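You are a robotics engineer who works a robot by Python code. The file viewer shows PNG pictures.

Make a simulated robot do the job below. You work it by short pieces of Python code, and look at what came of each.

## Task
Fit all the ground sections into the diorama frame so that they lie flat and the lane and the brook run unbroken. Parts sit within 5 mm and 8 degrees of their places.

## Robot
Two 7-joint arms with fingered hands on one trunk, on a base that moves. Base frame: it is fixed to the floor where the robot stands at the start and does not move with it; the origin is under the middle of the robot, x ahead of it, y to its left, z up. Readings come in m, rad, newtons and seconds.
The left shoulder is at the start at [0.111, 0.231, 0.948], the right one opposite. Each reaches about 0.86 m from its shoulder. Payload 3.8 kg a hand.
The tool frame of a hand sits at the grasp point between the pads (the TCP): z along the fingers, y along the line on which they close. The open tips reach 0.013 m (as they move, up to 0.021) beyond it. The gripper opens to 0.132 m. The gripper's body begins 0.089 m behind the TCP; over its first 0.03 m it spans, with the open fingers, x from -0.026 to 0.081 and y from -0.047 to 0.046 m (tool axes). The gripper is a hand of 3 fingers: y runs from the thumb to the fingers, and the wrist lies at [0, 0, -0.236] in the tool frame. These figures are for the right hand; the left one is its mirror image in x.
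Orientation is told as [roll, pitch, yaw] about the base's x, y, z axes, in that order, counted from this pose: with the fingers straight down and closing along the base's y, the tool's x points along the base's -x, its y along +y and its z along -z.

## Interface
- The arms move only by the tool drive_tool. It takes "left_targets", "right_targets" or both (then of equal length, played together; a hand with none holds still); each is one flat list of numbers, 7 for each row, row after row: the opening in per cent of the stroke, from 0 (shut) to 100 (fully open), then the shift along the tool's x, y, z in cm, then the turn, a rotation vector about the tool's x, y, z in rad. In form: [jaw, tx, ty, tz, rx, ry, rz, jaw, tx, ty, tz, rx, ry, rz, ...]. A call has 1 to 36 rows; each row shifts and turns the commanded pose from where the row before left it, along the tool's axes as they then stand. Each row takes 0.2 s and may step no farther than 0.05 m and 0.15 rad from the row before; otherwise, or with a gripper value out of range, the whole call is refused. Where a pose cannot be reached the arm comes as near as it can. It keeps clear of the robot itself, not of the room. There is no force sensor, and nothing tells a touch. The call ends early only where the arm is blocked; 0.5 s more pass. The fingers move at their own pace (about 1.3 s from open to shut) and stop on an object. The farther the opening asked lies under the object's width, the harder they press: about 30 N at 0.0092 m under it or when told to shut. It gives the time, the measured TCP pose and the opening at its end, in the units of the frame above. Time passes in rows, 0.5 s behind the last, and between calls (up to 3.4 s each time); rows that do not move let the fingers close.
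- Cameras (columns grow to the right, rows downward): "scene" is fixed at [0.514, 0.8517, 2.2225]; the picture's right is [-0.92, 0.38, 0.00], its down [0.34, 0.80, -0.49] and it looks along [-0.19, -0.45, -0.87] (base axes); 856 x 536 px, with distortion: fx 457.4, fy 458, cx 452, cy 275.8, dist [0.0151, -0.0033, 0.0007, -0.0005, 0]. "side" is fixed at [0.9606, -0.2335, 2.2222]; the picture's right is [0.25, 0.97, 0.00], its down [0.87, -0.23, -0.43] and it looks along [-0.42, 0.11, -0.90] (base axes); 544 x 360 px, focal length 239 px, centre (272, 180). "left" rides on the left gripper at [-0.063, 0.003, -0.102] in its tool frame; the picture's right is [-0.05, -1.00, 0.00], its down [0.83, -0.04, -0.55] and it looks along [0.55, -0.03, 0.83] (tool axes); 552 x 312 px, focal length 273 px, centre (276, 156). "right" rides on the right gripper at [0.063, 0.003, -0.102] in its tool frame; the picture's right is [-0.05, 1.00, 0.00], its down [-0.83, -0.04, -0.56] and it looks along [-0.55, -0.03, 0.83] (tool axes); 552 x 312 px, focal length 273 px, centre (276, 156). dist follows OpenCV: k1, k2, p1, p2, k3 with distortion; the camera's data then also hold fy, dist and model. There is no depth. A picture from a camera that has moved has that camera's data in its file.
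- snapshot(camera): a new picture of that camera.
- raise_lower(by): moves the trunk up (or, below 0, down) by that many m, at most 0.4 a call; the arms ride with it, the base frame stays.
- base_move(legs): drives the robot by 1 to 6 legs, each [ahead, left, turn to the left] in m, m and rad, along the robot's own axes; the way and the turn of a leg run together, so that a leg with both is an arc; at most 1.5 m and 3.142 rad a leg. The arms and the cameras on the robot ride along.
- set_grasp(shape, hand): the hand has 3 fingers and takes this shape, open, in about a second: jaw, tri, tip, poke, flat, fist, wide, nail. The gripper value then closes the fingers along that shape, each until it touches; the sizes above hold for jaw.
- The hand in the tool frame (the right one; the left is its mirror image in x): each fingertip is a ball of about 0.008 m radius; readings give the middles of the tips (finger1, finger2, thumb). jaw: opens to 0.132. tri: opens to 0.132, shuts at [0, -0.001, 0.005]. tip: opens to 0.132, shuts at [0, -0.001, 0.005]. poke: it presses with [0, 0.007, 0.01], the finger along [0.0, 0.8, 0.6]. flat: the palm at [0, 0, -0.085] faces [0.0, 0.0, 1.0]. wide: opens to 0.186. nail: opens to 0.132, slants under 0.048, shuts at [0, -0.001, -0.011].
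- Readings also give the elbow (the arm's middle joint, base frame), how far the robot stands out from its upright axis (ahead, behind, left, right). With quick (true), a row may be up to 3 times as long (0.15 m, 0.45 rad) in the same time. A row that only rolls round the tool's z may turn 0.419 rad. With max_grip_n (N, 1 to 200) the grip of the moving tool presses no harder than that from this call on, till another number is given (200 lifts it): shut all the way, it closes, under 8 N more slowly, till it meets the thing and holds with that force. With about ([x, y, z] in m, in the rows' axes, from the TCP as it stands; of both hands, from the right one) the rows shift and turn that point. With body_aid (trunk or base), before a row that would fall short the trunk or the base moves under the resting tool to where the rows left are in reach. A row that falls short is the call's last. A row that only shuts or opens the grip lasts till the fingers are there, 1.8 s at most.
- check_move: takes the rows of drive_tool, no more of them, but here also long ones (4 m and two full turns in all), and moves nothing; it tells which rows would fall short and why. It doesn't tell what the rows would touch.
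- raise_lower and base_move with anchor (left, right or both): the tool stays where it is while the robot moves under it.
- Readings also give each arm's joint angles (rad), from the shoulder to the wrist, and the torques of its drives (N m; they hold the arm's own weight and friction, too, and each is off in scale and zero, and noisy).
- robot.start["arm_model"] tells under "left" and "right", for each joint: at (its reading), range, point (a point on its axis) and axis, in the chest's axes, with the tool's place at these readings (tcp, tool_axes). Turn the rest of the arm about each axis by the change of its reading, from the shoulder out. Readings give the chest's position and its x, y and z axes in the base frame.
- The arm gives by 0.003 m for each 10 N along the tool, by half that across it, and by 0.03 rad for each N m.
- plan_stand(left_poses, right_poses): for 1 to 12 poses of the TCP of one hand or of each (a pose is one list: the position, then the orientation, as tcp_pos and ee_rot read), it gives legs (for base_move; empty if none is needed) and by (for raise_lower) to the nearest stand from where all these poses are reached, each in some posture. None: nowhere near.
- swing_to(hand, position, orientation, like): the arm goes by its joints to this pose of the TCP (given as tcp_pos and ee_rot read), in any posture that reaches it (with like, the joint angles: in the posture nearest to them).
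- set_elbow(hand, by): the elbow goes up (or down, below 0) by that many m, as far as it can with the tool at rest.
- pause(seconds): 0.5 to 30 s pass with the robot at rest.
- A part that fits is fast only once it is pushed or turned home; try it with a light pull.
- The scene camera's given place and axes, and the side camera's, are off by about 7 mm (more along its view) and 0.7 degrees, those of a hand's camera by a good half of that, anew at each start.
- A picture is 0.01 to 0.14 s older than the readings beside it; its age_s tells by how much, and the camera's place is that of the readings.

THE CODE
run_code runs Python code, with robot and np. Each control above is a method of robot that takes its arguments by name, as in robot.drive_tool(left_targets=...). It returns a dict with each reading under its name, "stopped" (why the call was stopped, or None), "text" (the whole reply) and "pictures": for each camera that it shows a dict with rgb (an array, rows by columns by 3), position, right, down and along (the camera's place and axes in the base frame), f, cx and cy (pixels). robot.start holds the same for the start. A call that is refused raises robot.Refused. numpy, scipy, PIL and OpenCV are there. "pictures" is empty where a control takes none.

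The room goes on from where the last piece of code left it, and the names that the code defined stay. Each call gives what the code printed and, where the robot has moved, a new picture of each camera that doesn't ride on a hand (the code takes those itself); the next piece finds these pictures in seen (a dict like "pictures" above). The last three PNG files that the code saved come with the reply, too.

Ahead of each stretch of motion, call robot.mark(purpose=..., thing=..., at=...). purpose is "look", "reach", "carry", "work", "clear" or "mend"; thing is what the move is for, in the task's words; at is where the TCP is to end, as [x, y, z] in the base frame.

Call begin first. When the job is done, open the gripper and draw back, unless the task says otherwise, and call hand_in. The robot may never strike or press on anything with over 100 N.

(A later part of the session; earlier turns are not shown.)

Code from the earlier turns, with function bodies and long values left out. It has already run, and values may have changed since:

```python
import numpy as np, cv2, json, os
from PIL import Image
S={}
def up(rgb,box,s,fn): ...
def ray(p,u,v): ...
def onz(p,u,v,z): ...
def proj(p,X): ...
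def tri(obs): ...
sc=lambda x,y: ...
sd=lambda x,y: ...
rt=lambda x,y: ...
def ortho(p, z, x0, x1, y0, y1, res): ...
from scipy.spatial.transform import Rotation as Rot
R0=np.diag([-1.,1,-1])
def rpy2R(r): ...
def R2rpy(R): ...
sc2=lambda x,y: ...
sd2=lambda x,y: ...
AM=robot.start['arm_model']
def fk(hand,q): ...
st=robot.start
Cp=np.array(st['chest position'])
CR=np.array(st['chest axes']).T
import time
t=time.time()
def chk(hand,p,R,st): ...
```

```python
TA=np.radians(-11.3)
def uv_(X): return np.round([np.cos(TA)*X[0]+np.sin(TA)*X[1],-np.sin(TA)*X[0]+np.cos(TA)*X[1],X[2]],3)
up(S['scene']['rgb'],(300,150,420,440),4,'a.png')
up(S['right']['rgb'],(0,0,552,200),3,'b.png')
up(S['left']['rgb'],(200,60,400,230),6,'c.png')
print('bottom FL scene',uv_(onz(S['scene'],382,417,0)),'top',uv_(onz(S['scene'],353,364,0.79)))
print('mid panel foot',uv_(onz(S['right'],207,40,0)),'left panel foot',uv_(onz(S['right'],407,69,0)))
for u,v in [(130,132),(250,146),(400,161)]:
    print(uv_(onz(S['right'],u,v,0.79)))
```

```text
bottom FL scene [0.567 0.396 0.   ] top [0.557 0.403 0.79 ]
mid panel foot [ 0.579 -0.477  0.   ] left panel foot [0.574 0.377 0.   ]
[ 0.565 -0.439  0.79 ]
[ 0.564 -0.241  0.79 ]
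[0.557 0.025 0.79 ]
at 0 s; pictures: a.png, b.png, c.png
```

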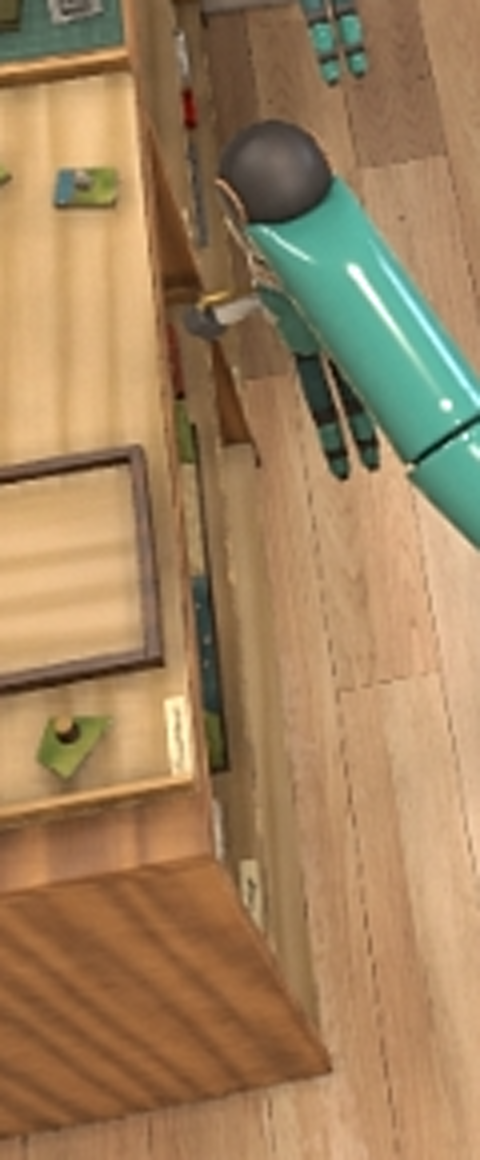

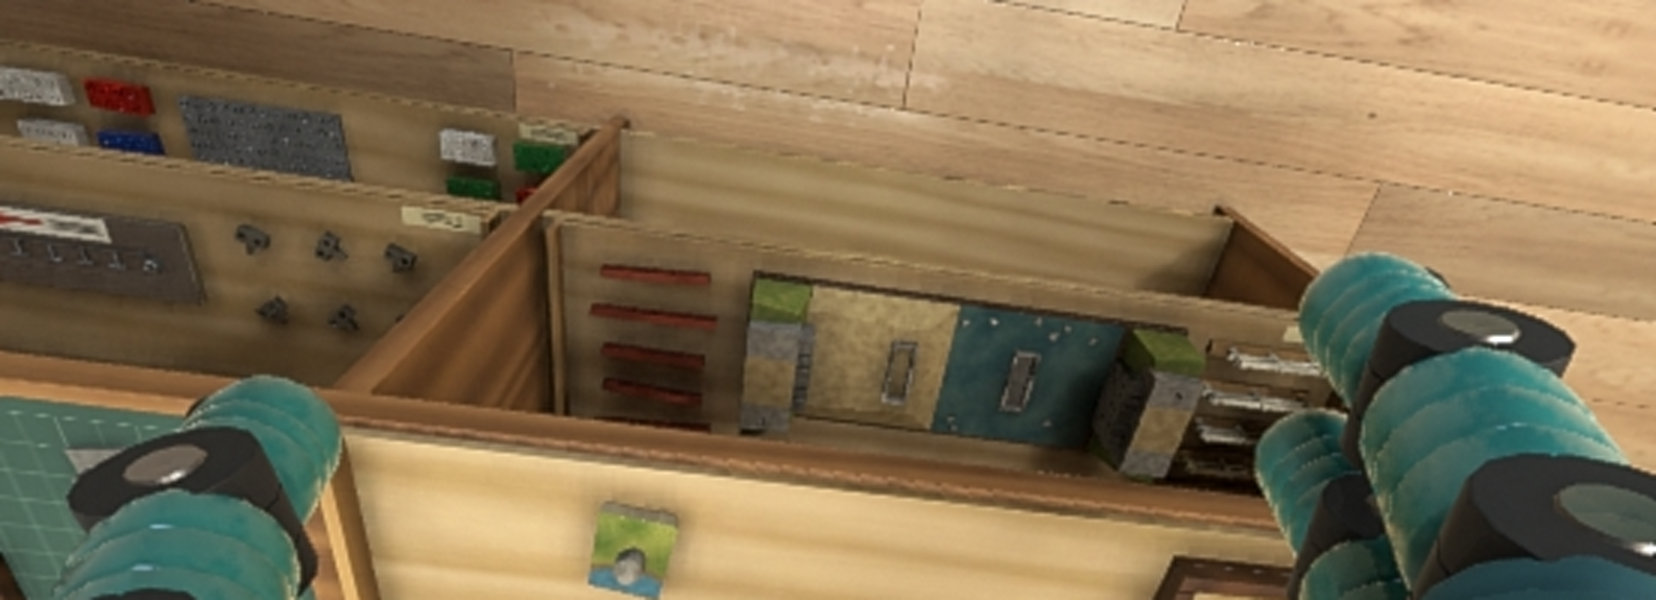

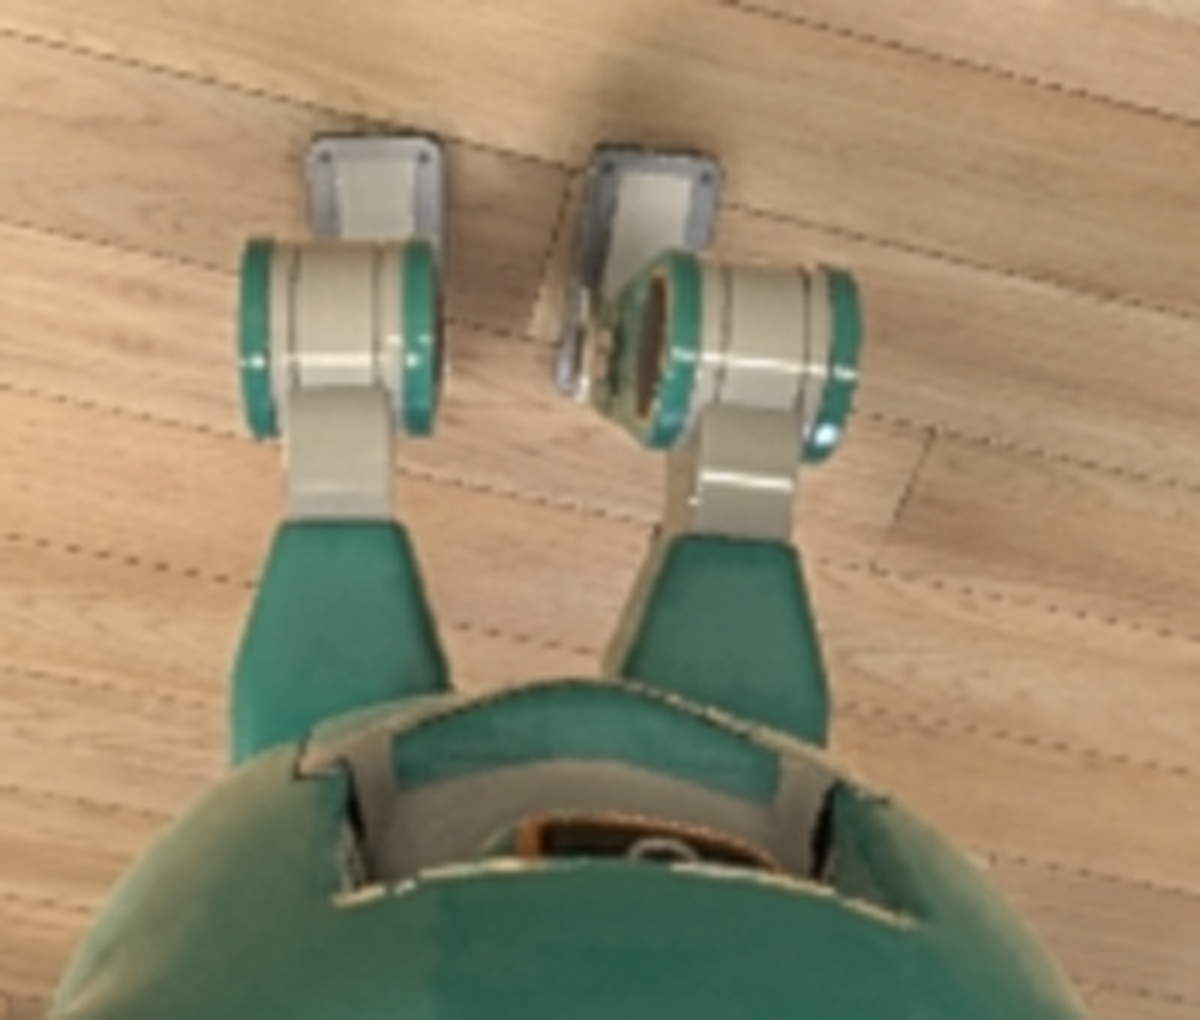

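```python
robot.mark(purpose="reach",thing="ground sections",at=[0.43,0.067,1.15])
st=robot.raise_lower(by=0.08)
print(st['text'])
def snap(c):
    r=robot.snapshot(camera=c); p=dict(r['pictures'][c]); p['cam']=c
    p['st']={k:v for k,v in r.items() if k not in('pictures','text')}
    return p
pl=snap('left'); print(pl['st'].keys())
up(pl['rgb'],(200,40,400,230),5,'c.png')
```

```text
time_s: 2.1
left_tcp_pos: [0.436, 0.0652, 1.1534]
left_ee_rot: [0.0, 0.001, 0.002]
left_opening: 0.1318
left_shape: jaw
left_fingertips: [[-0.0118, 0.0743, 0.0049], [0.0122, 0.0739, 0.0052], [0.0002, -0.075, 0.0042]]
left_joint angles: [2.861, 0.902, -1.393, 1.328, -0.881, 2.014, -0.356]
left_joint torques: [12.14, 1.42, 3.25, -3.12, -0.04, 0.06, 0.07]
left_elbow: [0.3232, 0.3004, 1.2457]
right_tcp_pos: [0.3277, -0.2926, 1.1637]
right_ee_rot: [0.0, 0.001, 0.0]
right_opening: 0.1317
right_shape: jaw
right_fingertips: [[0.0127, 0.0735, 0.0043], [-0.0125, 0.0736, 0.0049], [0.0001, -0.0754, 0.0041]]
right_joint angles: [0.803, 2.56, 0.377, 1.593, -0.511, 1.97, 2.135]
right_joint torques: [4.58, 6.69, 3.95, -4.52, 0.05, -0.04, -0.04]
right_elbow: [0.0976, -0.4192, 1.2585]
trunk travel left (down, up): [-0.305, 0.177]
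robot x, y, heading: [-0.0005, 0.0002, 0.001]
stands out: [0.522, 0.288, 0.371, 0.502]
chest position: [0.0545, -0.0001, 1.0048]
chest axes: [[0.8458, 0.0, -0.5336], [0.0, 1.0, 0.0], [0.5336, 0.0, 0.8458]]
dict_keys(['stopped', 'taken'])
at 2 s; pictures: scene, side, c.png
```

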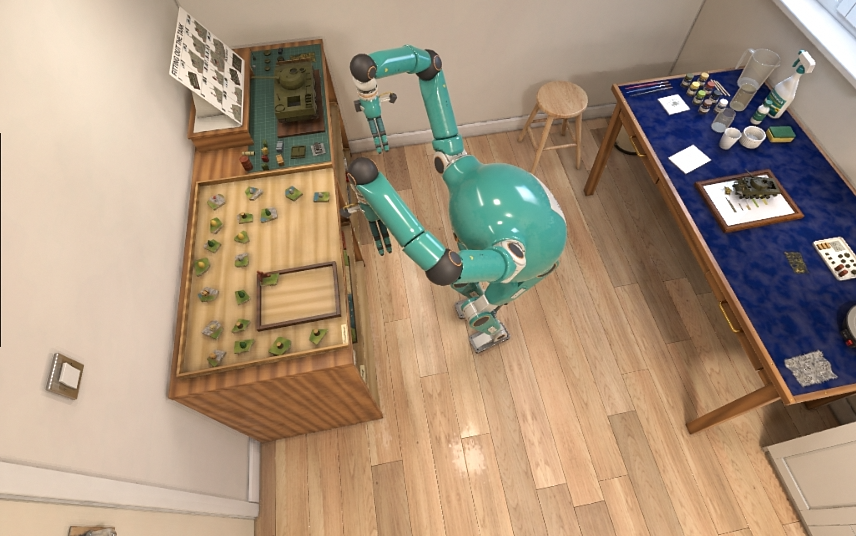

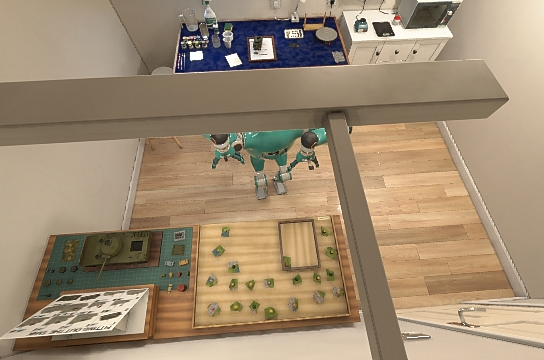

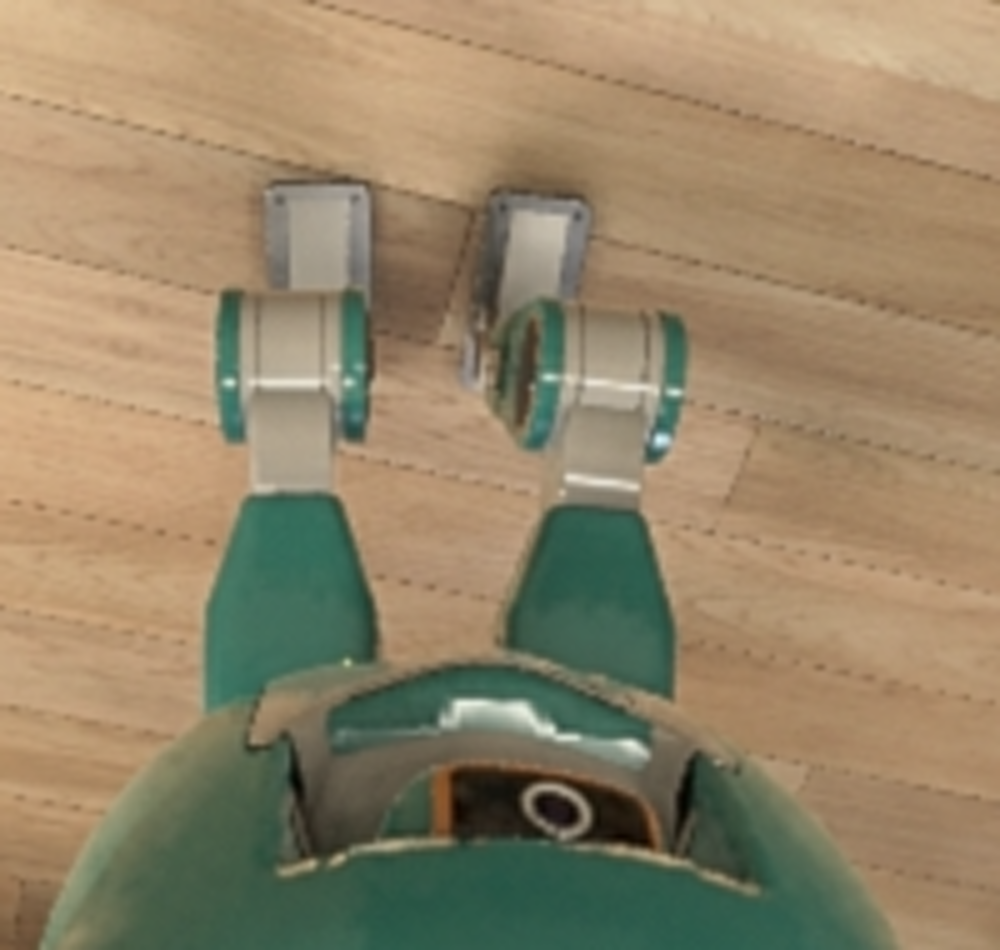

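```python
from scipy.optimize import least_squares
def chest(st): return np.array(st['chest position']),np.array(st['chest axes']).T
def rodr(a,t):
    K=np.array([[0,-a[2],a[1]],[a[2],0,-a[0]],[-a[1],a[0],0]]);return np.eye(3)+np.sin(t)*K+(1-np.cos(t))*K@K
AX={h:np.array([np.array(a)/np.linalg.norm(a) for a in AM[h]['axis']]) for h in AM}
PT={h:np.array(AM[h]['point']) for h in AM}; RG={h:np.array(AM[h]['range']) for h in AM}
def fk(hand,q):
    m=AM[hand];R=np.eye(3);t=np.zeros(3);pts=[];axs=[]
    for i in range(7):
        a=AX[hand][i];p=PT[hand][i]
        pts.append(R@p+t);axs.append(R@a)
        Rm=rodr(a,q[i]-m['at'][i]); t=R@(p-Rm@p)+t; R=R@Rm
    return R@np.array(m['tcp'])+t,R@np.array(m['tool_axes']).T,np.array(pts),np.array(axs)
def ik(hand,p,R,q0,C,it=80,mar=0.03):
    Cp,CR=C; pt=CR.T@(np.array(p)-Cp); Rt=CR.T@R; q=np.array(q0,float)
    lo,hi=RG[hand][:,0]+mar,RG[hand][:,1]-mar
    for k in range(it):
        P,Rr,pts,ax=fk(hand,q)
        e=np.r_[pt-P,0.3*Rot.from_matrix(Rt@Rr.T).as_rotvec()]
        if np.linalg.norm(e)<1e-4:break
        J=np.r_[np.cross(ax,P-pts).T,0.3*ax.T]
        for _ in range(3):
            dq=J.T@np.linalg.solve(J@J.T+1e-4*np.eye(6),e)
            bad=((q<=lo+1e-9)&(dq<0))|((q>=hi-1e-9)&(dq>0))
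            if not bad.any():break
            J[:,bad]=0
        dq*=min(1,0.3/np.abs(dq).max()) if np.abs(dq).max()>0 else 1
        q=np.clip(q+dq,lo,hi)
    return q,np.linalg.norm(e),Cp+pts@CR.T
C=chest(st)
Rz=lambda a:Rot.from_euler('z',a).as_matrix()
for y in (-0.05,-0.15,-0.25,-0.35,-0.45):
  out=[]
  for z in (0.83,0.87):
    q=[2.2,0.6,1.4,0.8,0,1.5,0];best=None
    for x in np.arange(0.55,0.76,0.004):
        q,e,pts=ik('right',[x,y,z],R0,q,C)
        if e<5e-4: best=(round(x,3),q.round(2))
    out.append(best)
  print(y,out)
print(ik('left',[0.6,0.25,0.85],R0,st['left_joint angles'],C))
```

```text
-0.05 [(np.float64(0.694), array([2.36, 0.1 , 2.37, 0.28, 1.04, 1.58, 1.75])), (np.float64(0.69), array([2.4 , 0.14, 2.39, 0.19, 1.03, 1.67, 1.79]))]
-0.15 [(np.float64(0.714), array([2.34, 0.21, 2.25, 0.37, 1.13, 1.57, 1.53])), (np.float64(0.71), array([2.4 , 0.25, 2.34, 0.34, 1.03, 1.63, 1.55]))]
-0.25 [(np.float64(0.722), array([2.25, 0.42, 2.15, 0.23, 1.21, 1.62, 1.43])), (np.float64(0.714), array([2.37, 0.37, 2.21, 0.39, 1.12, 1.63, 1.36]))]
-0.35 [(np.float64(0.71), array([2.25, 0.54, 2.19, 0.31, 1.15, 1.59, 1.23])), (np.float64(0.706), array([2.3 , 0.58, 2.21, 0.26, 1.1 , 1.66, 1.26]))]
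-0.45 [(np.float64(0.682), array([2.22, 0.71, 2.24, 0.31, 1.08, 1.58, 1.07])), (np.float64(0.678), array([2.26, 0.76, 2.24, 0.23, 1.05, 1.66, 1.11]))]
(array([ 2.24663602,  1.21792431, -1.5650093 ,  1.44788044, -1.30750828,
        1.52691635, -0.87065735]), np.float64(1.516276109581572e-06), array([[0.071416  , 0.1738    , 0.994128  ],
       [0.10179555, 0.23302692, 1.01247381],
       [0.17143507, 0.29555105, 1.03684759],
       [0.3540288 , 0.41990895, 1.09161799],
       [0.44543021, 0.38025446, 1.09514707],
       [0.60001506, 0.25000825, 1.08627659],
       [0.60007377, 0.24997299, 1.03133355]]))
at 2 s; pictures: none, as the robot has not moved
```

```python
def rel(u,v,ub,vb,h):
    d=np.array([u-ub,v-vb]);c,s=np.cos(h),np.sin(h);return [c*d[0]+s*d[1],-s*d[0]+c*d[1]]
import re
for (u,v) in [(0.625,0.05),(0.625,0.12),(0.625,0.19),(0.617,-0.306)]:
  x,y=rel(u,v,0.359,0.08,np.radians(6))
  for hand in (('right','left') if v>0 else ('right',)):
    o=[]
    for yaw in (0,1.05,2.1,3.14,-2.1,-1.05):
        t=chk(hand,[x,y,0.835],rpy2R([0,0,yaw]),st)['text'].split('\n')[0]
        o.append('NO' if 'no clear posture' in t else ('alt' if 'another' in t else 'ok'))
    print((u,v),round(x,3),round(y,3),hand,o)
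print(t)
```

```text
(0.625, 0.05) 0.261 -0.058 right ['alt', 'alt', 'alt', 'alt', 'alt', 'alt']
(0.625, 0.05) 0.261 -0.058 left ['ok', 'ok', 'ok', 'alt', 'ok', 'ok']
(0.625, 0.12) 0.269 0.012 right ['alt', 'alt', 'alt', 'alt', 'alt', 'alt']
(0.625, 0.12) 0.269 0.012 left ['ok', 'ok', 'ok', 'alt', 'ok', 'ok']
(0.625, 0.19) 0.276 0.082 right ['alt', 'alt', 'alt', 'alt', 'alt', 'alt']
(0.625, 0.19) 0.276 0.082 left ['ok', 'ok', 'ok', 'ok', 'ok', 'ok']
(0.617, -0.306) 0.216 -0.411 right ['ok', 'ok', 'ok', 'ok', 'ok', 'ok']
right hand would fall short: row 1 (row 1: joint 2, 4 at its end (1 is at the shoulder); short by 0.081 m and 0.244 rad; the last pose is in reach with the trunk moved by -0.05 m; with body_aid the robot looks for a place from which the rows are in reach)
at 2 s; pictures: scene, side
```

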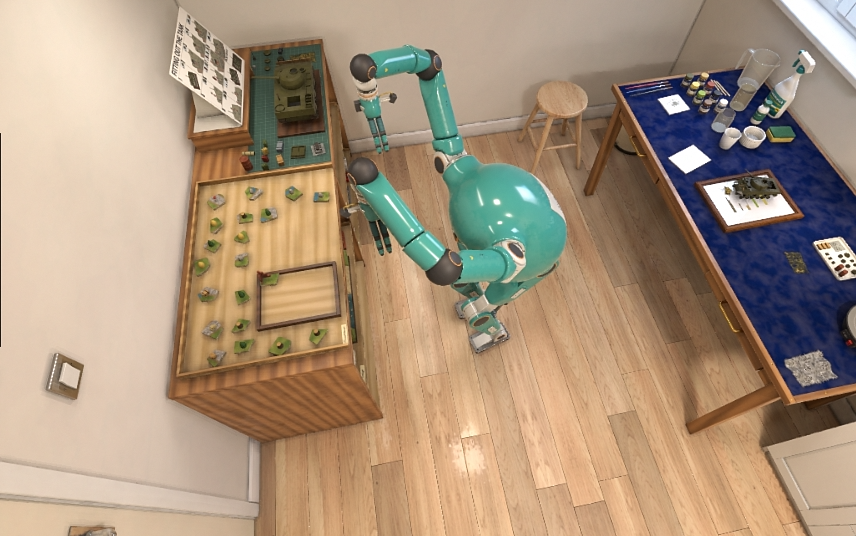

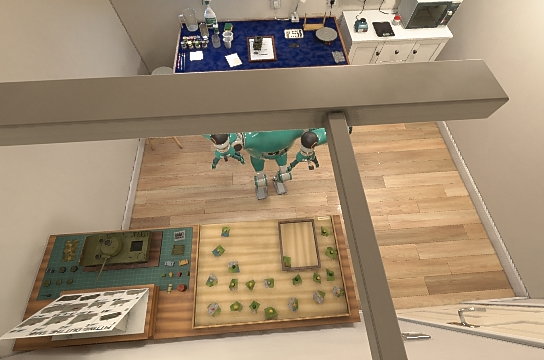

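```python
for d in np.arange(0.19,0.27,0.01):
    q,e,pts=ik('right',[0.095+d*0.6,-0.24-d*0.8,0.83],R0,[1.6,1.5,1.5,2.2,1.3,1.5,0],C,mar=0.0); q2,e2,_=ik('right',[0.095+d*0.7,-0.24+d*0.7,0.83],R0,[2.2,1.0,1.5,2.2,1.3,1.5,0],C,mar=0.0)
    print(round(d,2),round(e,4),q.round(2),round(e2,4),q2.round(2))
```

```text
0.19 0.0394 [ 1.91  0.32  1.41  2.51  1.28  2.01 -0.89] 0.1702 [ 2.42 -0.4   1.56  2.51  1.06  2.01 -0.13]
0.2 0.0317 [ 1.91  0.31  1.42  2.51  1.3   2.01 -0.88] 0.1375 [ 2.97 -0.4   2.54  2.51  1.37  1.4   0.28]
0.21 0.0239 [ 1.91  0.31  1.42  2.51  1.32  2.01 -0.86] 0.1383 [ 2.97 -0.4   2.56  2.51  1.39  1.4   0.28]
0.22 0.0162 [ 1.9   0.3   1.43  2.51  1.35  2.01 -0.85] 0.1781 [ 2.47 -0.4   1.65  2.51  1.13  2.01 -0.1 ]
0.23 0.0085 [ 1.9   0.3   1.43  2.51  1.37  2.01 -0.84] 0.1812 [ 2.48 -0.4   1.68  2.51  1.15  2.01 -0.08]
0.24 0.0008 [ 1.89  0.3   1.43  2.51  1.4   2.01 -0.83] 0.1845 [ 2.5  -0.4   1.7   2.51  1.17  2.01 -0.07]
0.25 0.0 [ 1.89  0.31  1.44  2.48  1.42  2.01 -0.8 ] 0.1881 [ 2.51 -0.4   1.73  2.51  1.19  2.01 -0.06]
0.26 0.0 [ 1.9   0.31  1.45  2.45  1.43  2.   -0.77] 0.1918 [ 2.53 -0.4   1.76  2.51  1.21  2.01 -0.05]
0.27 0.0 [ 1.9   0.32  1.46  2.41  1.45  2.   -0.75] 0.1957 [ 2.54 -0.4   1.79  2.51  1.23  2.01 -0.04]
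at 2 s; pictures: none, as the robot has not moved
```

```python
PICS=[]
def keep(c,tag=''):
    p=snap(c); p['tag']=tag; p['state']={k:v for k,v in st.items() if k not in('pictures','text')}; PICS.append(p); return p
keep('right','start raised')
robot.mark(purpose="reach",thing="ground sections",at=[0.81,0.047,1.153])
st=robot.base_move(legs=[[0.366,0.040,np.radians(-5.3)]])
print(st['text'])
a=keep('left','stand');b=keep('right','stand')
Image.fromarray(np.vstack([a['rgb'],b['rgb']])).resize((1104,1248),Image.BICUBIC).save('b.png')
```

```text
time_s: 8.8
left_tcp_pos: [0.7422, 0.0508, 1.1544]
left_ee_rot: [-0.001, 0.002, -0.081]
left_opening: 0.1318
left_shape: jaw
left_fingertips: [[-0.0118, 0.0743, 0.0049], [0.0122, 0.0739, 0.0052], [0.0002, -0.075, 0.0042]]
left_joint angles: [2.861, 0.902, -1.393, 1.326, -0.881, 2.016, -0.358]
left_joint torques: [12.22, 1.08, 3.76, -3.22, -0.02, 0.02, 0.04]
left_elbow: [0.6506, 0.2938, 1.2459]
right_tcp_pos: [0.6065, -0.2977, 1.1625]
right_ee_rot: [-0.001, 0.002, -0.081]
right_opening: 0.1317
right_shape: jaw
right_fingertips: [[0.0127, 0.0735, 0.0043], [-0.0125, 0.0736, 0.0049], [0.0001, -0.0754, 0.0041]]
right_joint angles: [0.803, 2.56, 0.377, 1.593, -0.511, 1.97, 2.135]
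right_joint torques: [4.2, 6.33, 4.09, -4.38, 0.05, 0.0, -0.06]
right_elbow: [0.3683, -0.407, 1.2591]
trunk travel left (down, up): [-0.304, 0.177]
robot x, y, heading: [0.3035, 0.0202, -0.081]
stands out: [0.522, 0.288, 0.371, 0.502]
chest position: [0.3578, 0.0173, 1.0056]
chest axes: [[0.8429, -0.069, -0.5336], [0.0816, 0.9967, 0.0], [0.5318, -0.0436, 0.8457]]
stopped in leg 1: the robot was blocked (the scanner: something stands in the base's way); the commanded pose is now the measured one
at 9 s; pictures: scene, side, b.png
```

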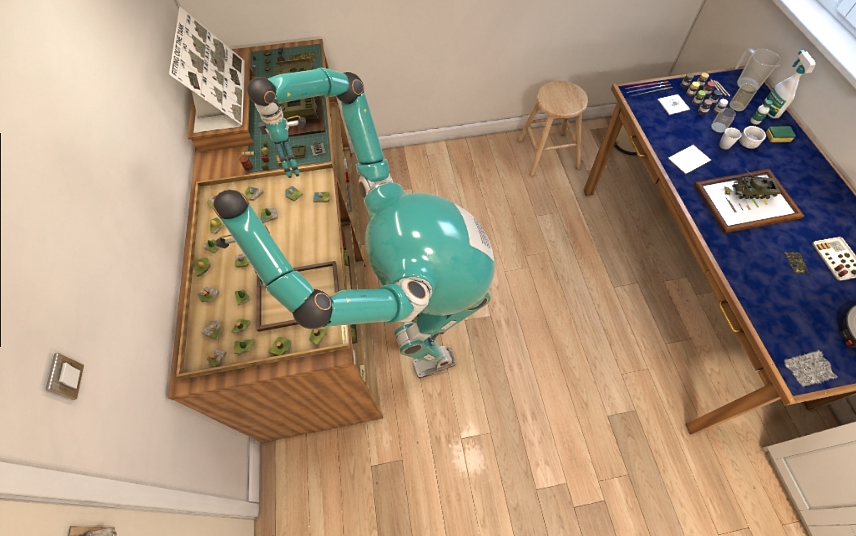

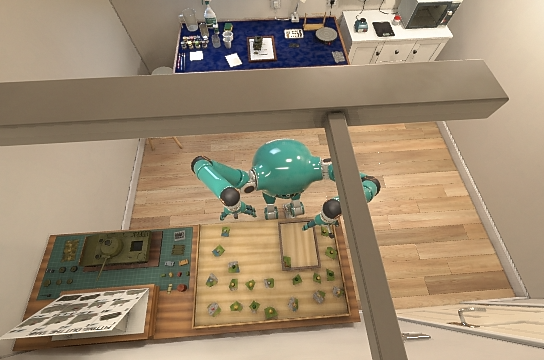

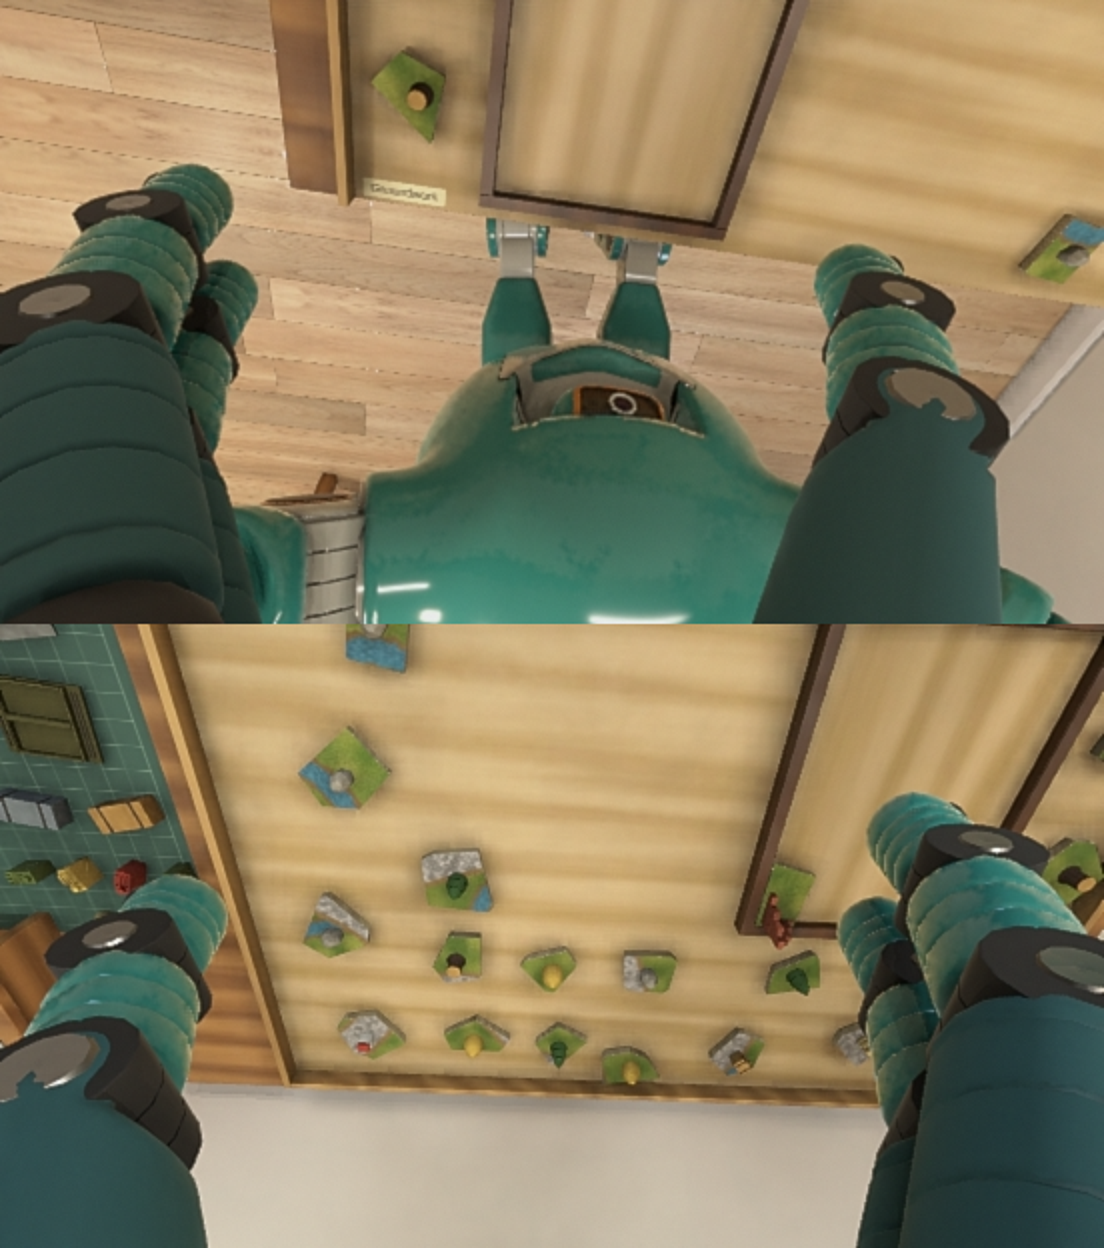

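```python
C=chest(st)
def xy(u,v): return np.array([np.cos(TA)*u-np.sin(TA)*v,np.sin(TA)*u+np.cos(TA)*v])
def ikc(hand,p,R,q0,C,n=25):
    # IK + null-space push away from limits
    q,e,pts=ik(hand,p,R,q0,C)
    if e>1e-3:return q,e,pts
    mid=RG[hand].mean(1);half=(RG[hand][:,1]-RG[hand][:,0])/2
    for k in range(n):
        P,Rr,pp,ax=fk(hand,q);J=np.r_[np.cross(ax,P-pp).T,0.3*ax.T]
        N=np.linalg.svd(J)[2][-1]
        s=(q-mid)/half; g=s**3/half; g[6]=0
        d=-np.clip(N@g*0.8,-0.12,0.12)*N
        q2,e2,pts2=ik(hand,p,R,q+d,C,it=10)
        if e2>1e-3:break
        q,e,pts=q2,e2,pts2
        if np.abs(d).max()<0.005:break
    return q,e,pts
rng=np.random.default_rng(0)
def allik(hand,p,R,C,n=12):
    out=[]
    for k in range(n):
        q0=rng.uniform(RG[hand][:,0],RG[hand][:,1])*0.8
        q,e,pts=ikc(hand,p,R,q0,C)
        if e<1e-3 and not any(np.abs(q-o[0]).max()<0.25 for o in out): out.append((q,pts))
    return out
CAMT={'right':np.array([0.063,0.003,-0.102]),'left':np.array([-0.063,0.003,-0.102])}
def viewpose(hand,u,v,h,az=0,pitch=33.6):
    # camera at (u,v), h over the sections; fingers pitched away from the robot, heading az
    R=Rz(TA+az)@Rot.from_euler('y',-np.radians(pitch)).as_matrix()@(Rz(np.pi) if hand=='right' else np.eye(3))@R0
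    c=np.r_[xy(u,v),0.81+h]; return c-R@CAMT[hand],R
for nm,(p,R) in dict(A=viewpose('right',0.72,-0.32,0.22,-0.3,15),B=viewpose('right',0.86,-0.30,0.22),C=viewpose('right',1.0,-0.27,0.22),
    cellNR=(np.r_[xy(0.625,0.05),0.83],rpy2R([0,0,3.14])),cellFL=(np.r_[xy(0.82,0.19),0.83],rpy2R([0,0,3.14])),P0=(np.r_[xy(0.617,-0.306),0.83],rpy2R([0,0,3.14]))).items():
    print(nm,p.round(3),R2rpy(R).round(2))
    for q,pts in allik('right',p,R,C,16): print('   ',q.round(2),'elbow',pts[3].round(2))
```

```text
A [ 0.614 -0.436  0.915] [0.   0.26 2.64]
    [-0.31  1.55  1.38  2.28 -1.42  1.81 -0.51] elbow [ 0.32 -0.55  1.03]
    [-0.32  1.55  1.39  2.28  1.73 -1.8   2.63] elbow [ 0.32 -0.55  1.03]
    [ 1.73  2.44 -0.98  2.36 -1.22  1.33 -0.68] elbow [ 0.27 -0.49  1.15]
B [ 0.789 -0.461  0.91 ] [0.   0.59 2.94]
    [ 0.16  1.71  0.7   2.    1.43 -1.33  2.26] elbow [ 0.39 -0.55  1.04]
    [ 2.11  0.1   1.41  2.09  2.08  1.93 -2.97] elbow [ 0.7  -0.16  0.99]
    [ 0.02  1.75  0.81  1.99 -1.7   1.28 -0.87] elbow [ 0.39 -0.54  1.05]
    [ 2.39  0.1   1.68  2.09 -1.23 -1.64  0.04] elbow [ 0.69 -0.14  1.08]
    [ 1.59  2.1  -0.95  2.08  1.58 -1.02  2.28] elbow [ 0.38 -0.52  1.12]
C [ 0.932 -0.459  0.91 ] [0.   0.59 2.94]
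    [ 1.6   1.53 -0.72  1.56  1.32 -1.33  2.14] elbow [ 0.53 -0.51  1.03]
    [ 2.33  0.14  1.71  1.58  1.96  1.45 -2.68] elbow [ 0.7  -0.16  1.06]
    [ 1.81  1.6  -1.03  1.57 -1.73  1.22 -0.97] elbow [ 0.52 -0.51  1.06]
    [-0.39  2.3   0.85  1.41  1.8  -0.88  2.1 ] elbow [ 0.51 -0.47  1.14]
cellNR [ 0.623 -0.073  0.83 ] [0.   0.   3.14]
    [ 2.2   0.99 -1.28  2.39 -1.35  1.51  0.24] elbow [ 0.67 -0.37  1.08]
cellFL [0.841 0.026 0.83 ] [0.   0.   3.14]
    [ 2.3   0.58 -1.47  1.36 -1.34  1.51 -0.38] elbow [ 0.7  -0.24  1.08]
    [ 2.22  0.57 -1.34  1.36  1.69 -1.6   2.77] elbow [ 0.71 -0.24  1.05]
P0 [ 0.545 -0.421  0.83 ] [0.   0.   3.14]
    [ 1.56  2.5  -1.18  2.46 -1.17  1.18 -1.28] elbow [ 0.27 -0.47  1.17]
    [-0.49  1.42  1.26  2.38  1.76 -1.72  2.09] elbow [ 0.28 -0.54  1.02]
    [ 2.35  0.17  1.71  2.46 -1.78 -1.54 -0.64] elbow [ 0.7  -0.17  1.07]
    [-0.49  1.42  1.26  2.38 -1.38  1.72 -1.05] elbow [ 0.28 -0.54  1.02]
at 9 s; pictures: none, as the robot has not moved
```

```python
from scipy.spatial.transform import Slerp
def meas(hand,s=None):
    s=s or st; return np.array(s[hand+'_tcp_pos']),rpy2R(s[hand+'_ee_rot'])
CMD={h:meas(h) for h in('left','right')}; JAW={'left':100.,'right':100.}
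def ramp(n,a=0.3):
    t=(np.arange(n)+0.5)/n; v=np.minimum(1,np.minimum(t,1-t)/a+0.12); s=np.cumsum(v); return s/s[-1]
def seg(P0,P1,n=None,vmax=0.042,wmax=0.135):
    (p0,Ra),(p1,Rb)=P0,P1; rv=Rot.from_matrix(Ra.T@Rb).as_rotvec(); d=np.linalg.norm(p1-p0)
    if n is None:
        n=1
        while True:
            m=np.diff(np.r_[0,ramp(n)]).max()
            if m*d<=vmax and m*np.linalg.norm(rv)<=wmax:break
            n+=1
    return [(p0+(p1-p0)*s,Ra@Rot.from_rotvec(rv*s).as_matrix()) for s in ramp(n)]
def torows(hand,poses,jaws=None):
    p,R=CMD[hand];rows=[]
    for i,(p1,R1) in enumerate(poses):
        j=JAW[hand] if jaws is None else jaws[i]
        rv=Rot.from_matrix(R.T@R1).as_rotvec(); rv[np.abs(rv)<1e-9]=0
        rows+=[float(j)]+[float(x) for x in R.T@(p1-p)*100]+[float(x) for x in rv]; p,R=p1,R1
    return rows
def drive(paths,jaws={},check=False,**kw):
    global st
    args={h+'_targets':torows(h,paths[h],jaws.get(h)) for h in paths}
    if check: return [l for l in robot.check_move(**args)['text'].split('\n') if 'fingertips' not in l]
    st=robot.drive_tool(**args,**kw)
    for h in paths:
        CMD[h]=paths[h][-1]
        if h in jaws: JAW[h]=jaws[h][-1]
    tail=[l for l in st['text'].split('\n') if ':' not in l[:32] or 'short' in l or 'stopp' in l]
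    if st['stopped'] or tail: print('!!',st['stopped'],tail)
    for h in paths:
        p,R=meas(h); dp=(p-CMD[h][0])*1000; dr=Rot.from_matrix(R@CMD[h][1].T).as_rotvec()*1000
        print(h,'t',st['time_s'],'pos',p.round(4),'err mm',dp.round(1),'mrad',dr.round(0),'open',st[h+'_opening'],'q',np.round(st[h+'_joint angles'],2))
        if st['stopped'] or np.linalg.norm(dp)>8: CMD[h]=(p,R)
    return st
def both(tg,**kw):
    n=max(len(seg(CMD[h],tg[h])) for h in tg)
    return drive({h:seg(CMD[h],tg[h],n) for h in tg},**kw)
# nominal camera in tool frame
def camT(p,hand):
    P,R=meas(hand,p['state']); return R.T@(p['position']-P),R.T@np.array([p['right'],p['down'],p['along']]).T
CT={h:camT([p for p in PICS if p['cam']==h][-1],h) for h in('left','right')}; print(CT)
def simcam(hand,P):
    p,R=P; M=R@CT[hand][1]; return dict(position=p+R@CT[hand][0],right=M[:,0],down=M[:,1],along=M[:,2],f=272.7,cx=276,cy=156)
PC0=np.array([(0.548,-0.418),(0.648,-0.474),(0.76,-0.408),(0.796,-0.538),(0.844,-0.424),(0.872,-0.336),(0.888,-0.236),(0.914,-0.088),(0.936,0.02),(0.94,0.096),(0.83,0.144),(0.706,0.152),(1.028,0.104),(1.024,0.002),(1.022,-0.14),(1.028,-0.264),(0.98,-0.34),(0.956,-0.43),(0.938,-0.544),(0.80,-0.115),(0.595,-0.09),(0.63,0.10),(0.88,0.05)])
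def vis(hand,P):
    c=simcam(hand,P);uv=proj(c,np.c_[PC0,np.full(len(PC0),0.81)]);o=[]
    for i,(u,v) in enumerate(uv):
        r=0.035*273/np.linalg.norm(c['position']-np.r_[PC0[i],0.81])
        if hand=='right':u=552-u
        if r<v<312-r and r<u<552-r and (v<85-r or 125+r<u<405-r):o.append(i)
    return o
VR=[viewpose('right',0.735,-0.32,0.24,-0.25,17),viewpose('right',0.87,-0.30,0.23),viewpose('right',0.99,-0.28,0.22),viewpose('right',0.99,-0.09,0.22),viewpose('right',0.86,0.0,0.22,0.3,28)]
VL=[viewpose('left',0.73,0.21,0.24,-0.2,20),viewpose('left',0.85,0.25,0.22),viewpose('left',0.96,0.25,0.22),viewpose('left',0.97,0.17,0.22)]
q=[1.73,2.2,-0.98,2.36,-1.22,1.33,-0.68]
for P in VR:
    q,e,_=ikc('right',*P,q,C);print(P[0].round(3),vis('right',P),q.round(2),round(e,4))
q=st['left_joint angles']
for P in VL:
    q,e,_=ikc('left',*P,q,C);print(P[0].round(3),vis('left',P),q.round(2),round(e,4))
print(drive({'left':seg(CMD['left'],VL[0])},check=True))
```

```text
{'left': (array([-0.06310288,  0.00363305, -0.10133009]), array([[-0.05227369,  0.83060723,  0.55443142],
       [-0.99864407, -0.0441136 , -0.02795693],
       [ 0.0011941 , -0.55509606,  0.8318389 ]])), 'right': (array([ 0.06248431,  0.00326855, -0.10357856]), array([[-5.22748117e-02, -8.30592916e-01, -5.54377844e-01],
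       [ 9.98604002e-01, -4.35018486e-02, -2.88447511e-02],
       [-1.03151650e-04, -5.55219071e-01,  8.31722169e-01]]))}
[ 0.632 -0.442  0.934] [0, 1] [ 1.76  2.4  -0.95  2.3  -1.22  1.37 -0.74] 0.0
[ 0.799 -0.462  0.92 ] [2, 3, 4] [ 1.37  2.09 -0.73  2.02 -1.52  1.01 -0.89] 0.0001
[ 0.92  -0.466  0.91 ] [4, 17, 18] [ 1.7   1.62 -0.9   1.6  -1.74  1.24 -0.99] 0.0
[ 0.958 -0.28   0.91 ] [5, 6, 15, 16] [ 2.06  1.28 -1.2   1.69 -1.89  1.39 -0.54] 0.0
[ 0.835 -0.166  0.91 ] [6, 19] [ 2.11  1.29 -1.14  2.11 -1.73  1.48 -0.43] 0.0001
[0.733 0.07  0.933] [10, 11, 21] [ 2.32  1.18 -1.15  2.29 -1.44  1.57 -0.22] 0.0001
[0.886 0.075 0.91 ] [8, 9, 10, 22] [ 2.19  1.15 -1.27  2.04 -1.87  1.45 -0.27] 0.0
[0.994 0.053 0.91 ] [8, 9, 12, 13] [ 2.19  0.97 -1.3   1.57 -1.88  1.34 -0.55] 0.0
[ 0.988 -0.027  0.91 ] [7, 8, 13] [ 2.27  0.75 -1.36  1.42 -1.88  1.35 -0.47] 0.0001
['every row is in reach']
at 9 s; pictures: scene, side
```

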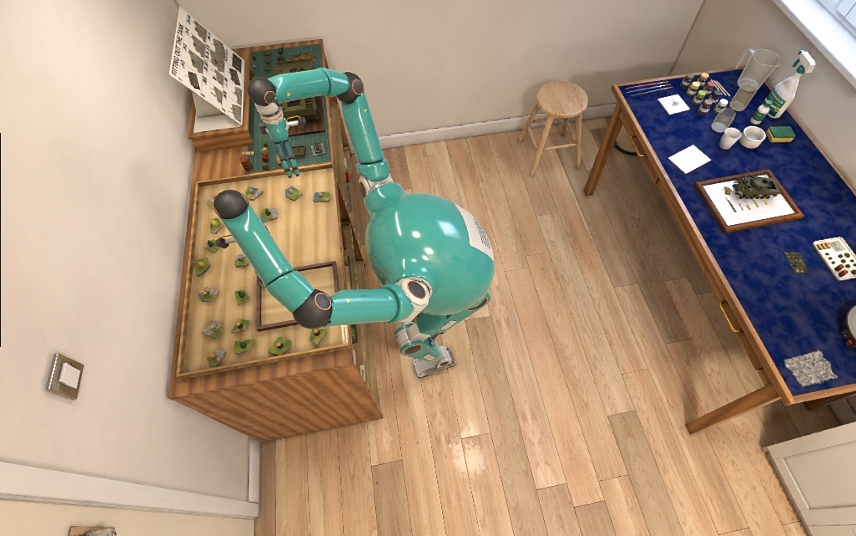

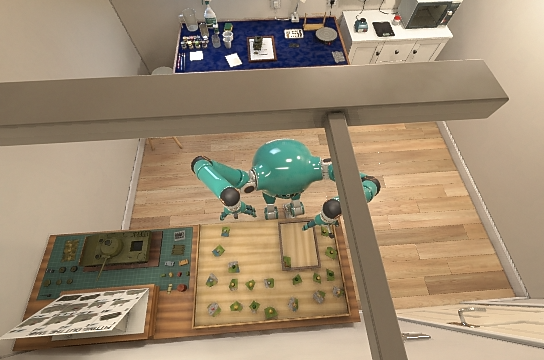

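```python
VR=[viewpose('right',0.735,-0.32,0.25,-0.25,17),viewpose('right',0.875,-0.285,0.25),viewpose('right',0.99,-0.26,0.25),viewpose('right',0.985,-0.06,0.25)]
VL=[viewpose('left',0.74,0.19,0.26,-0.2,20),viewpose('left',0.87,0.25,0.25),viewpose('left',0.97,0.21,0.25)]
for P in VR:print(vis('right',P))
for P in VL:print(vis('left',P))
q0=np.array(st['right_joint angles']);q1,e,_=ikc('right',*VR[0],[1.73,2.2,-0.98,2.36,-1.22,1.33,-0.68],C)
for s in np.linspace(0,1,7):
    P,R,pts,_=fk('right',q0+(q1-q0)*s);print((C[0]+C[1]@P).round(3),R2rpy(C[1]@R).round(2))
print(both({'right':VR[0],'left':VL[0]},check=True))
```

```text
[0, 1]
[2, 3, 4]
[4, 17, 18]
[6, 15, 16]
[11, 21]
[8, 9, 10, 22]
[8, 9, 12, 13]
[ 0.606 -0.297  1.163] [ 0.    0.   -0.08]
[ 0.613 -0.342  1.136] [-0.07 -0.05  0.3 ]
[ 0.617 -0.383  1.105] [-0.15 -0.02  0.71]
[ 0.619 -0.417  1.068] [-0.19  0.06  1.14]
[ 0.621 -0.44   1.028] [-0.18  0.16  1.61]
[ 0.626 -0.448  0.986] [-0.11  0.25  2.13]
[ 0.632 -0.442  0.944] [0.   0.3  2.69]
['every row is in reach']
at 9 s; pictures: scene, side
```

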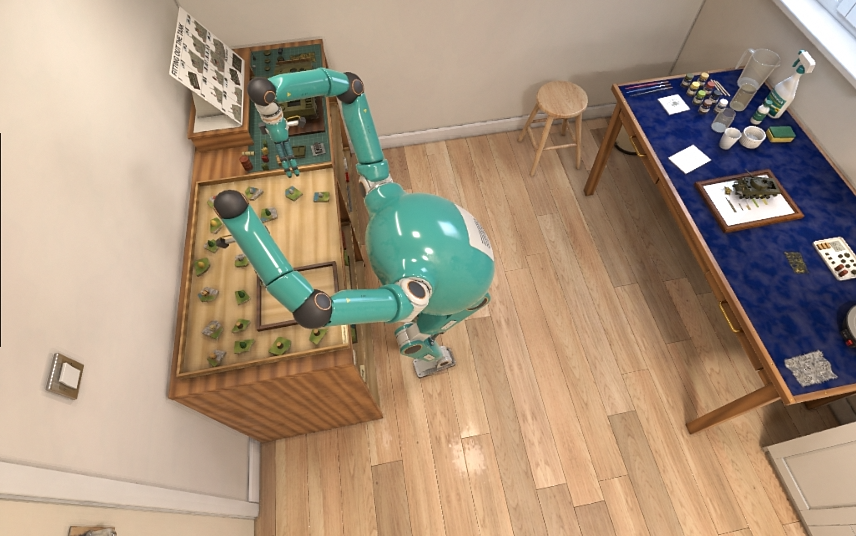

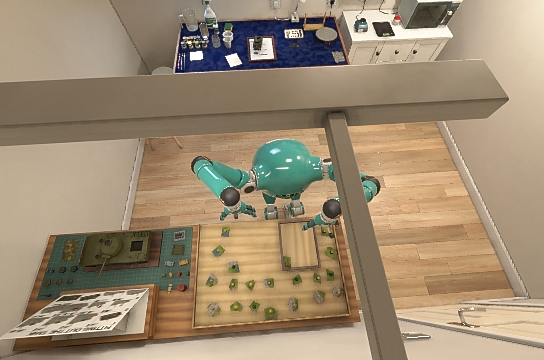

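```python
def keepn(c,tag='',n=4):
    ps=[snap(c) for _ in range(n)]
    p=ps[-1]; p['tag']=tag; p['state']={k:v for k,v in st.items() if k not in('pictures','text')}
    p['same']=[float(np.abs(q['rgb'].astype(int)-p['rgb']).mean()) for q in ps[:-1]]
    p['poss']=[q['position'] for q in ps]
    p['rgb']=np.clip(np.mean([q['rgb'].astype(np.float32) for q in ps],0).round(),0,255).astype(np.uint8)
    p['id']=len(PICS); PICS.append(p); return p
def show(ps,fn='a.png',s=2):
    im=np.vstack([p['rgb'] for p in ps]); Image.fromarray(cv2.resize(im,None,fx=s,fy=s,interpolation=cv2.INTER_CUBIC)).save(fn)
robot.mark(purpose="look",thing="outlines of the ground sections",at=VR[0][0].tolist())
st=robot.swing_to(hand='right',position=VR[0][0].tolist(),orientation=R2rpy(VR[0][1]).tolist(),like=q1.tolist())
print(st['text']); CMD['right']=VR[0]
a=keepn('right','R1'); print(a['same'],a['poss'])
print(both({'right':VR[1],'left':VL[0]},check=True))
show([a])
```

```text
time_s: 12.6
left_tcp_pos: [0.7422, 0.0508, 1.1543]
left_ee_rot: [-0.001, 0.002, -0.081]
left_opening: 0.1318
left_shape: jaw
left_fingertips: [[-0.0118, 0.0743, 0.0049], [0.0122, 0.0739, 0.0052], [0.0002, -0.075, 0.0042]]
left_joint angles: [2.861, 0.902, -1.393, 1.328, -0.881, 2.014, -0.356]
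left_joint torques: [12.27, 1.25, 3.75, -3.45, -0.06, 0.06, 0.02]
left_elbow: [0.6507, 0.2956, 1.246]
right_tcp_pos: [0.6325, -0.4414, 0.9436]
right_ee_rot: [0.003, 0.295, 2.697]
right_opening: 0.1317
right_shape: jaw
right_fingertips: [[0.0127, 0.0735, 0.0043], [-0.0125, 0.0736, 0.0049], [0.0001, -0.0754, 0.0041]]
right_joint angles: [1.778, 2.384, -0.93, 2.283, -1.204, 1.412, -0.737]
right_joint torques: [1.25, 3.79, 6.5, -3.46, -0.28, -0.12, -0.01]
right_elbow: [0.2834, -0.4959, 1.1438]
trunk travel left (down, up): [-0.304, 0.177]
robot x, y, heading: [0.3035, 0.0202, -0.081]
stands out: [0.522, 0.288, 0.371, 0.596]
chest position: [0.3577, 0.0173, 1.006]
chest axes: [[0.8432, -0.069, -0.5332], [0.0816, 0.9967, 0.0], [0.5314, -0.0435, 0.846]]
[8.75474769292704, 13.05070528304224, 1.0750418060200668] [array([ 0.6577, -0.4578,  1.0601]), array([ 0.6577, -0.4578,  1.0601]), array([ 0.6577, -0.4578,  1.0601]), array([ 0.6577, -0.4578,  1.0601])]
['every row is in reach']
at 13 s; pictures: scene, side, a.png
```

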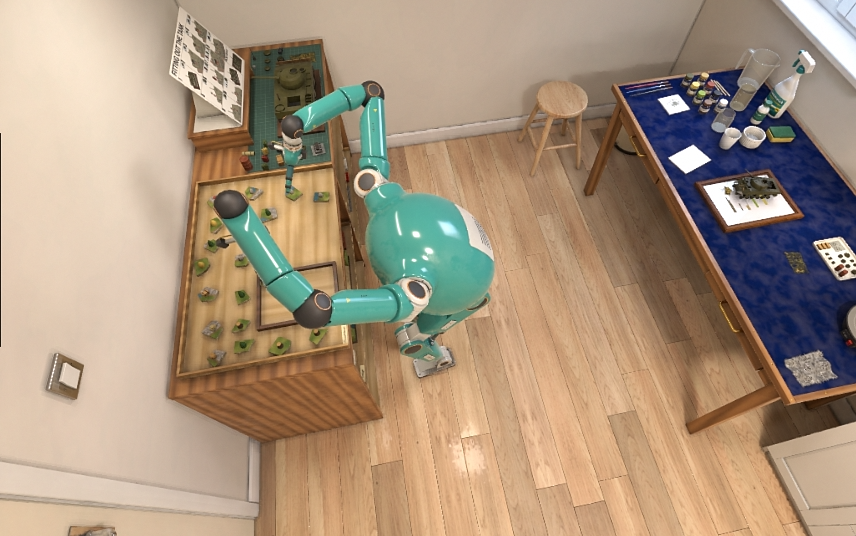

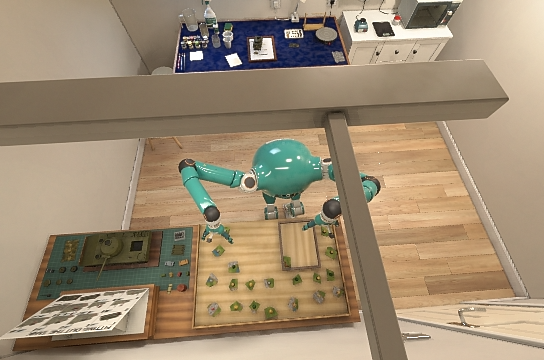

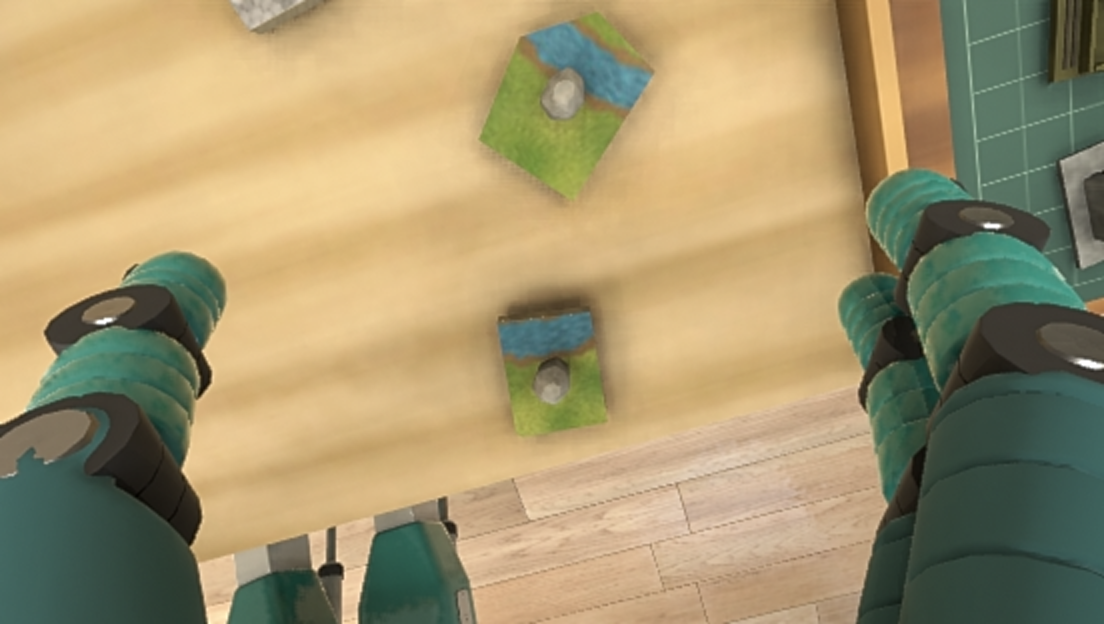

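```python
out=[]
for i in range(3):
    tg={'right':VR[i+1],'left':VL[i]}
    ck=both(tg,check=True); print(ck)
    if ck!=['every row is in reach']:break
    robot.mark(purpose="look",thing="outlines of the ground sections",at=VR[i+1][0].tolist())
    both(tg)
    a=keepn('right','R%d'%(i+2));b=keepn('left','L%d'%(i+1)); print(a['same'],b['same'])
    show([a,b],'v%d.png'%i)
```

```text
['every row is in reach']
!! None ["left joints allow a turn about the tool's z of: [2.793, -3.316]", "right joints allow a turn about the tool's z of: [3.84, -2.094]"]
right t 14.5 pos [ 0.8064 -0.4462  0.9399] err mm [-0.3  2.6 -0.3] mrad [-5.  0.  1.] open 0.1317 q [ 1.71  2.   -0.93  2.03 -1.57  1.18 -0.85]
left t 14.5 pos [0.7397 0.0488 0.9528] err mm [0.4 0.8 0.2] mrad [-0.  1. -2.] open 0.1318 q [ 2.58  1.16 -1.42  2.21 -1.35  1.42 -0.26]
[5.516315960609439, 1.060746469713861, 2.4554630403815185] [1.485704663693794, 12.621868419422768, 2.895633980552459]
['every row is in reach']
!! None ["left joints allow a turn about the tool's z of: [2.618, -3.316]", "right joints allow a turn about the tool's z of: [4.014, -1.92]"]
right t 16.2 pos [ 0.9225 -0.4467  0.9401] err mm [-1.8  0.1 -0.1] mrad [-4.  2.  1.] open 0.1317 q [ 1.84  1.6  -0.96  1.6  -1.74  1.33 -0.96]
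left t 16.2 pos [0.9044 0.0722 0.939 ] err mm [-1.   1.2 -1.2] mrad [4. 2. 1.] open 0.1318 q [ 2.47  1.16 -1.55  1.94 -1.72  1.3  -0.32]
[5.758279914529915, 3.955101108633717, 11.650778443577357] [8.00653025517156, 1.237454323052149, 1.0691270283661587]
['every row is in reach']
!! None ["left joints allow a turn about the tool's z of: [2.443, -3.491]", "right joints allow a turn about the tool's z of: [3.84, -2.443]"]
right t 18.0 pos [ 0.9586 -0.2494  0.9405] err mm [-0.   0.3  0.3] mrad [-5.  0.  1.] open 0.1317 q [ 2.02  1.17 -1.    1.66 -1.96  1.57 -0.55]
left t 18.0 pos [0.9954 0.0139 0.9377] err mm [-0.3  1.8 -2.5] mrad [2. 1. 0.] open 0.1318 q [ 2.41  0.88 -1.53  1.45 -1.72  1.25 -0.53]
[3.5942087049424005, 9.617283305462653, 2.735762727610554] [4.816870277468103, 1.913664762170197, 6.1636744394896565]
at 18 s; pictures: scene, side, v0.png, v1.png, v2.png
```

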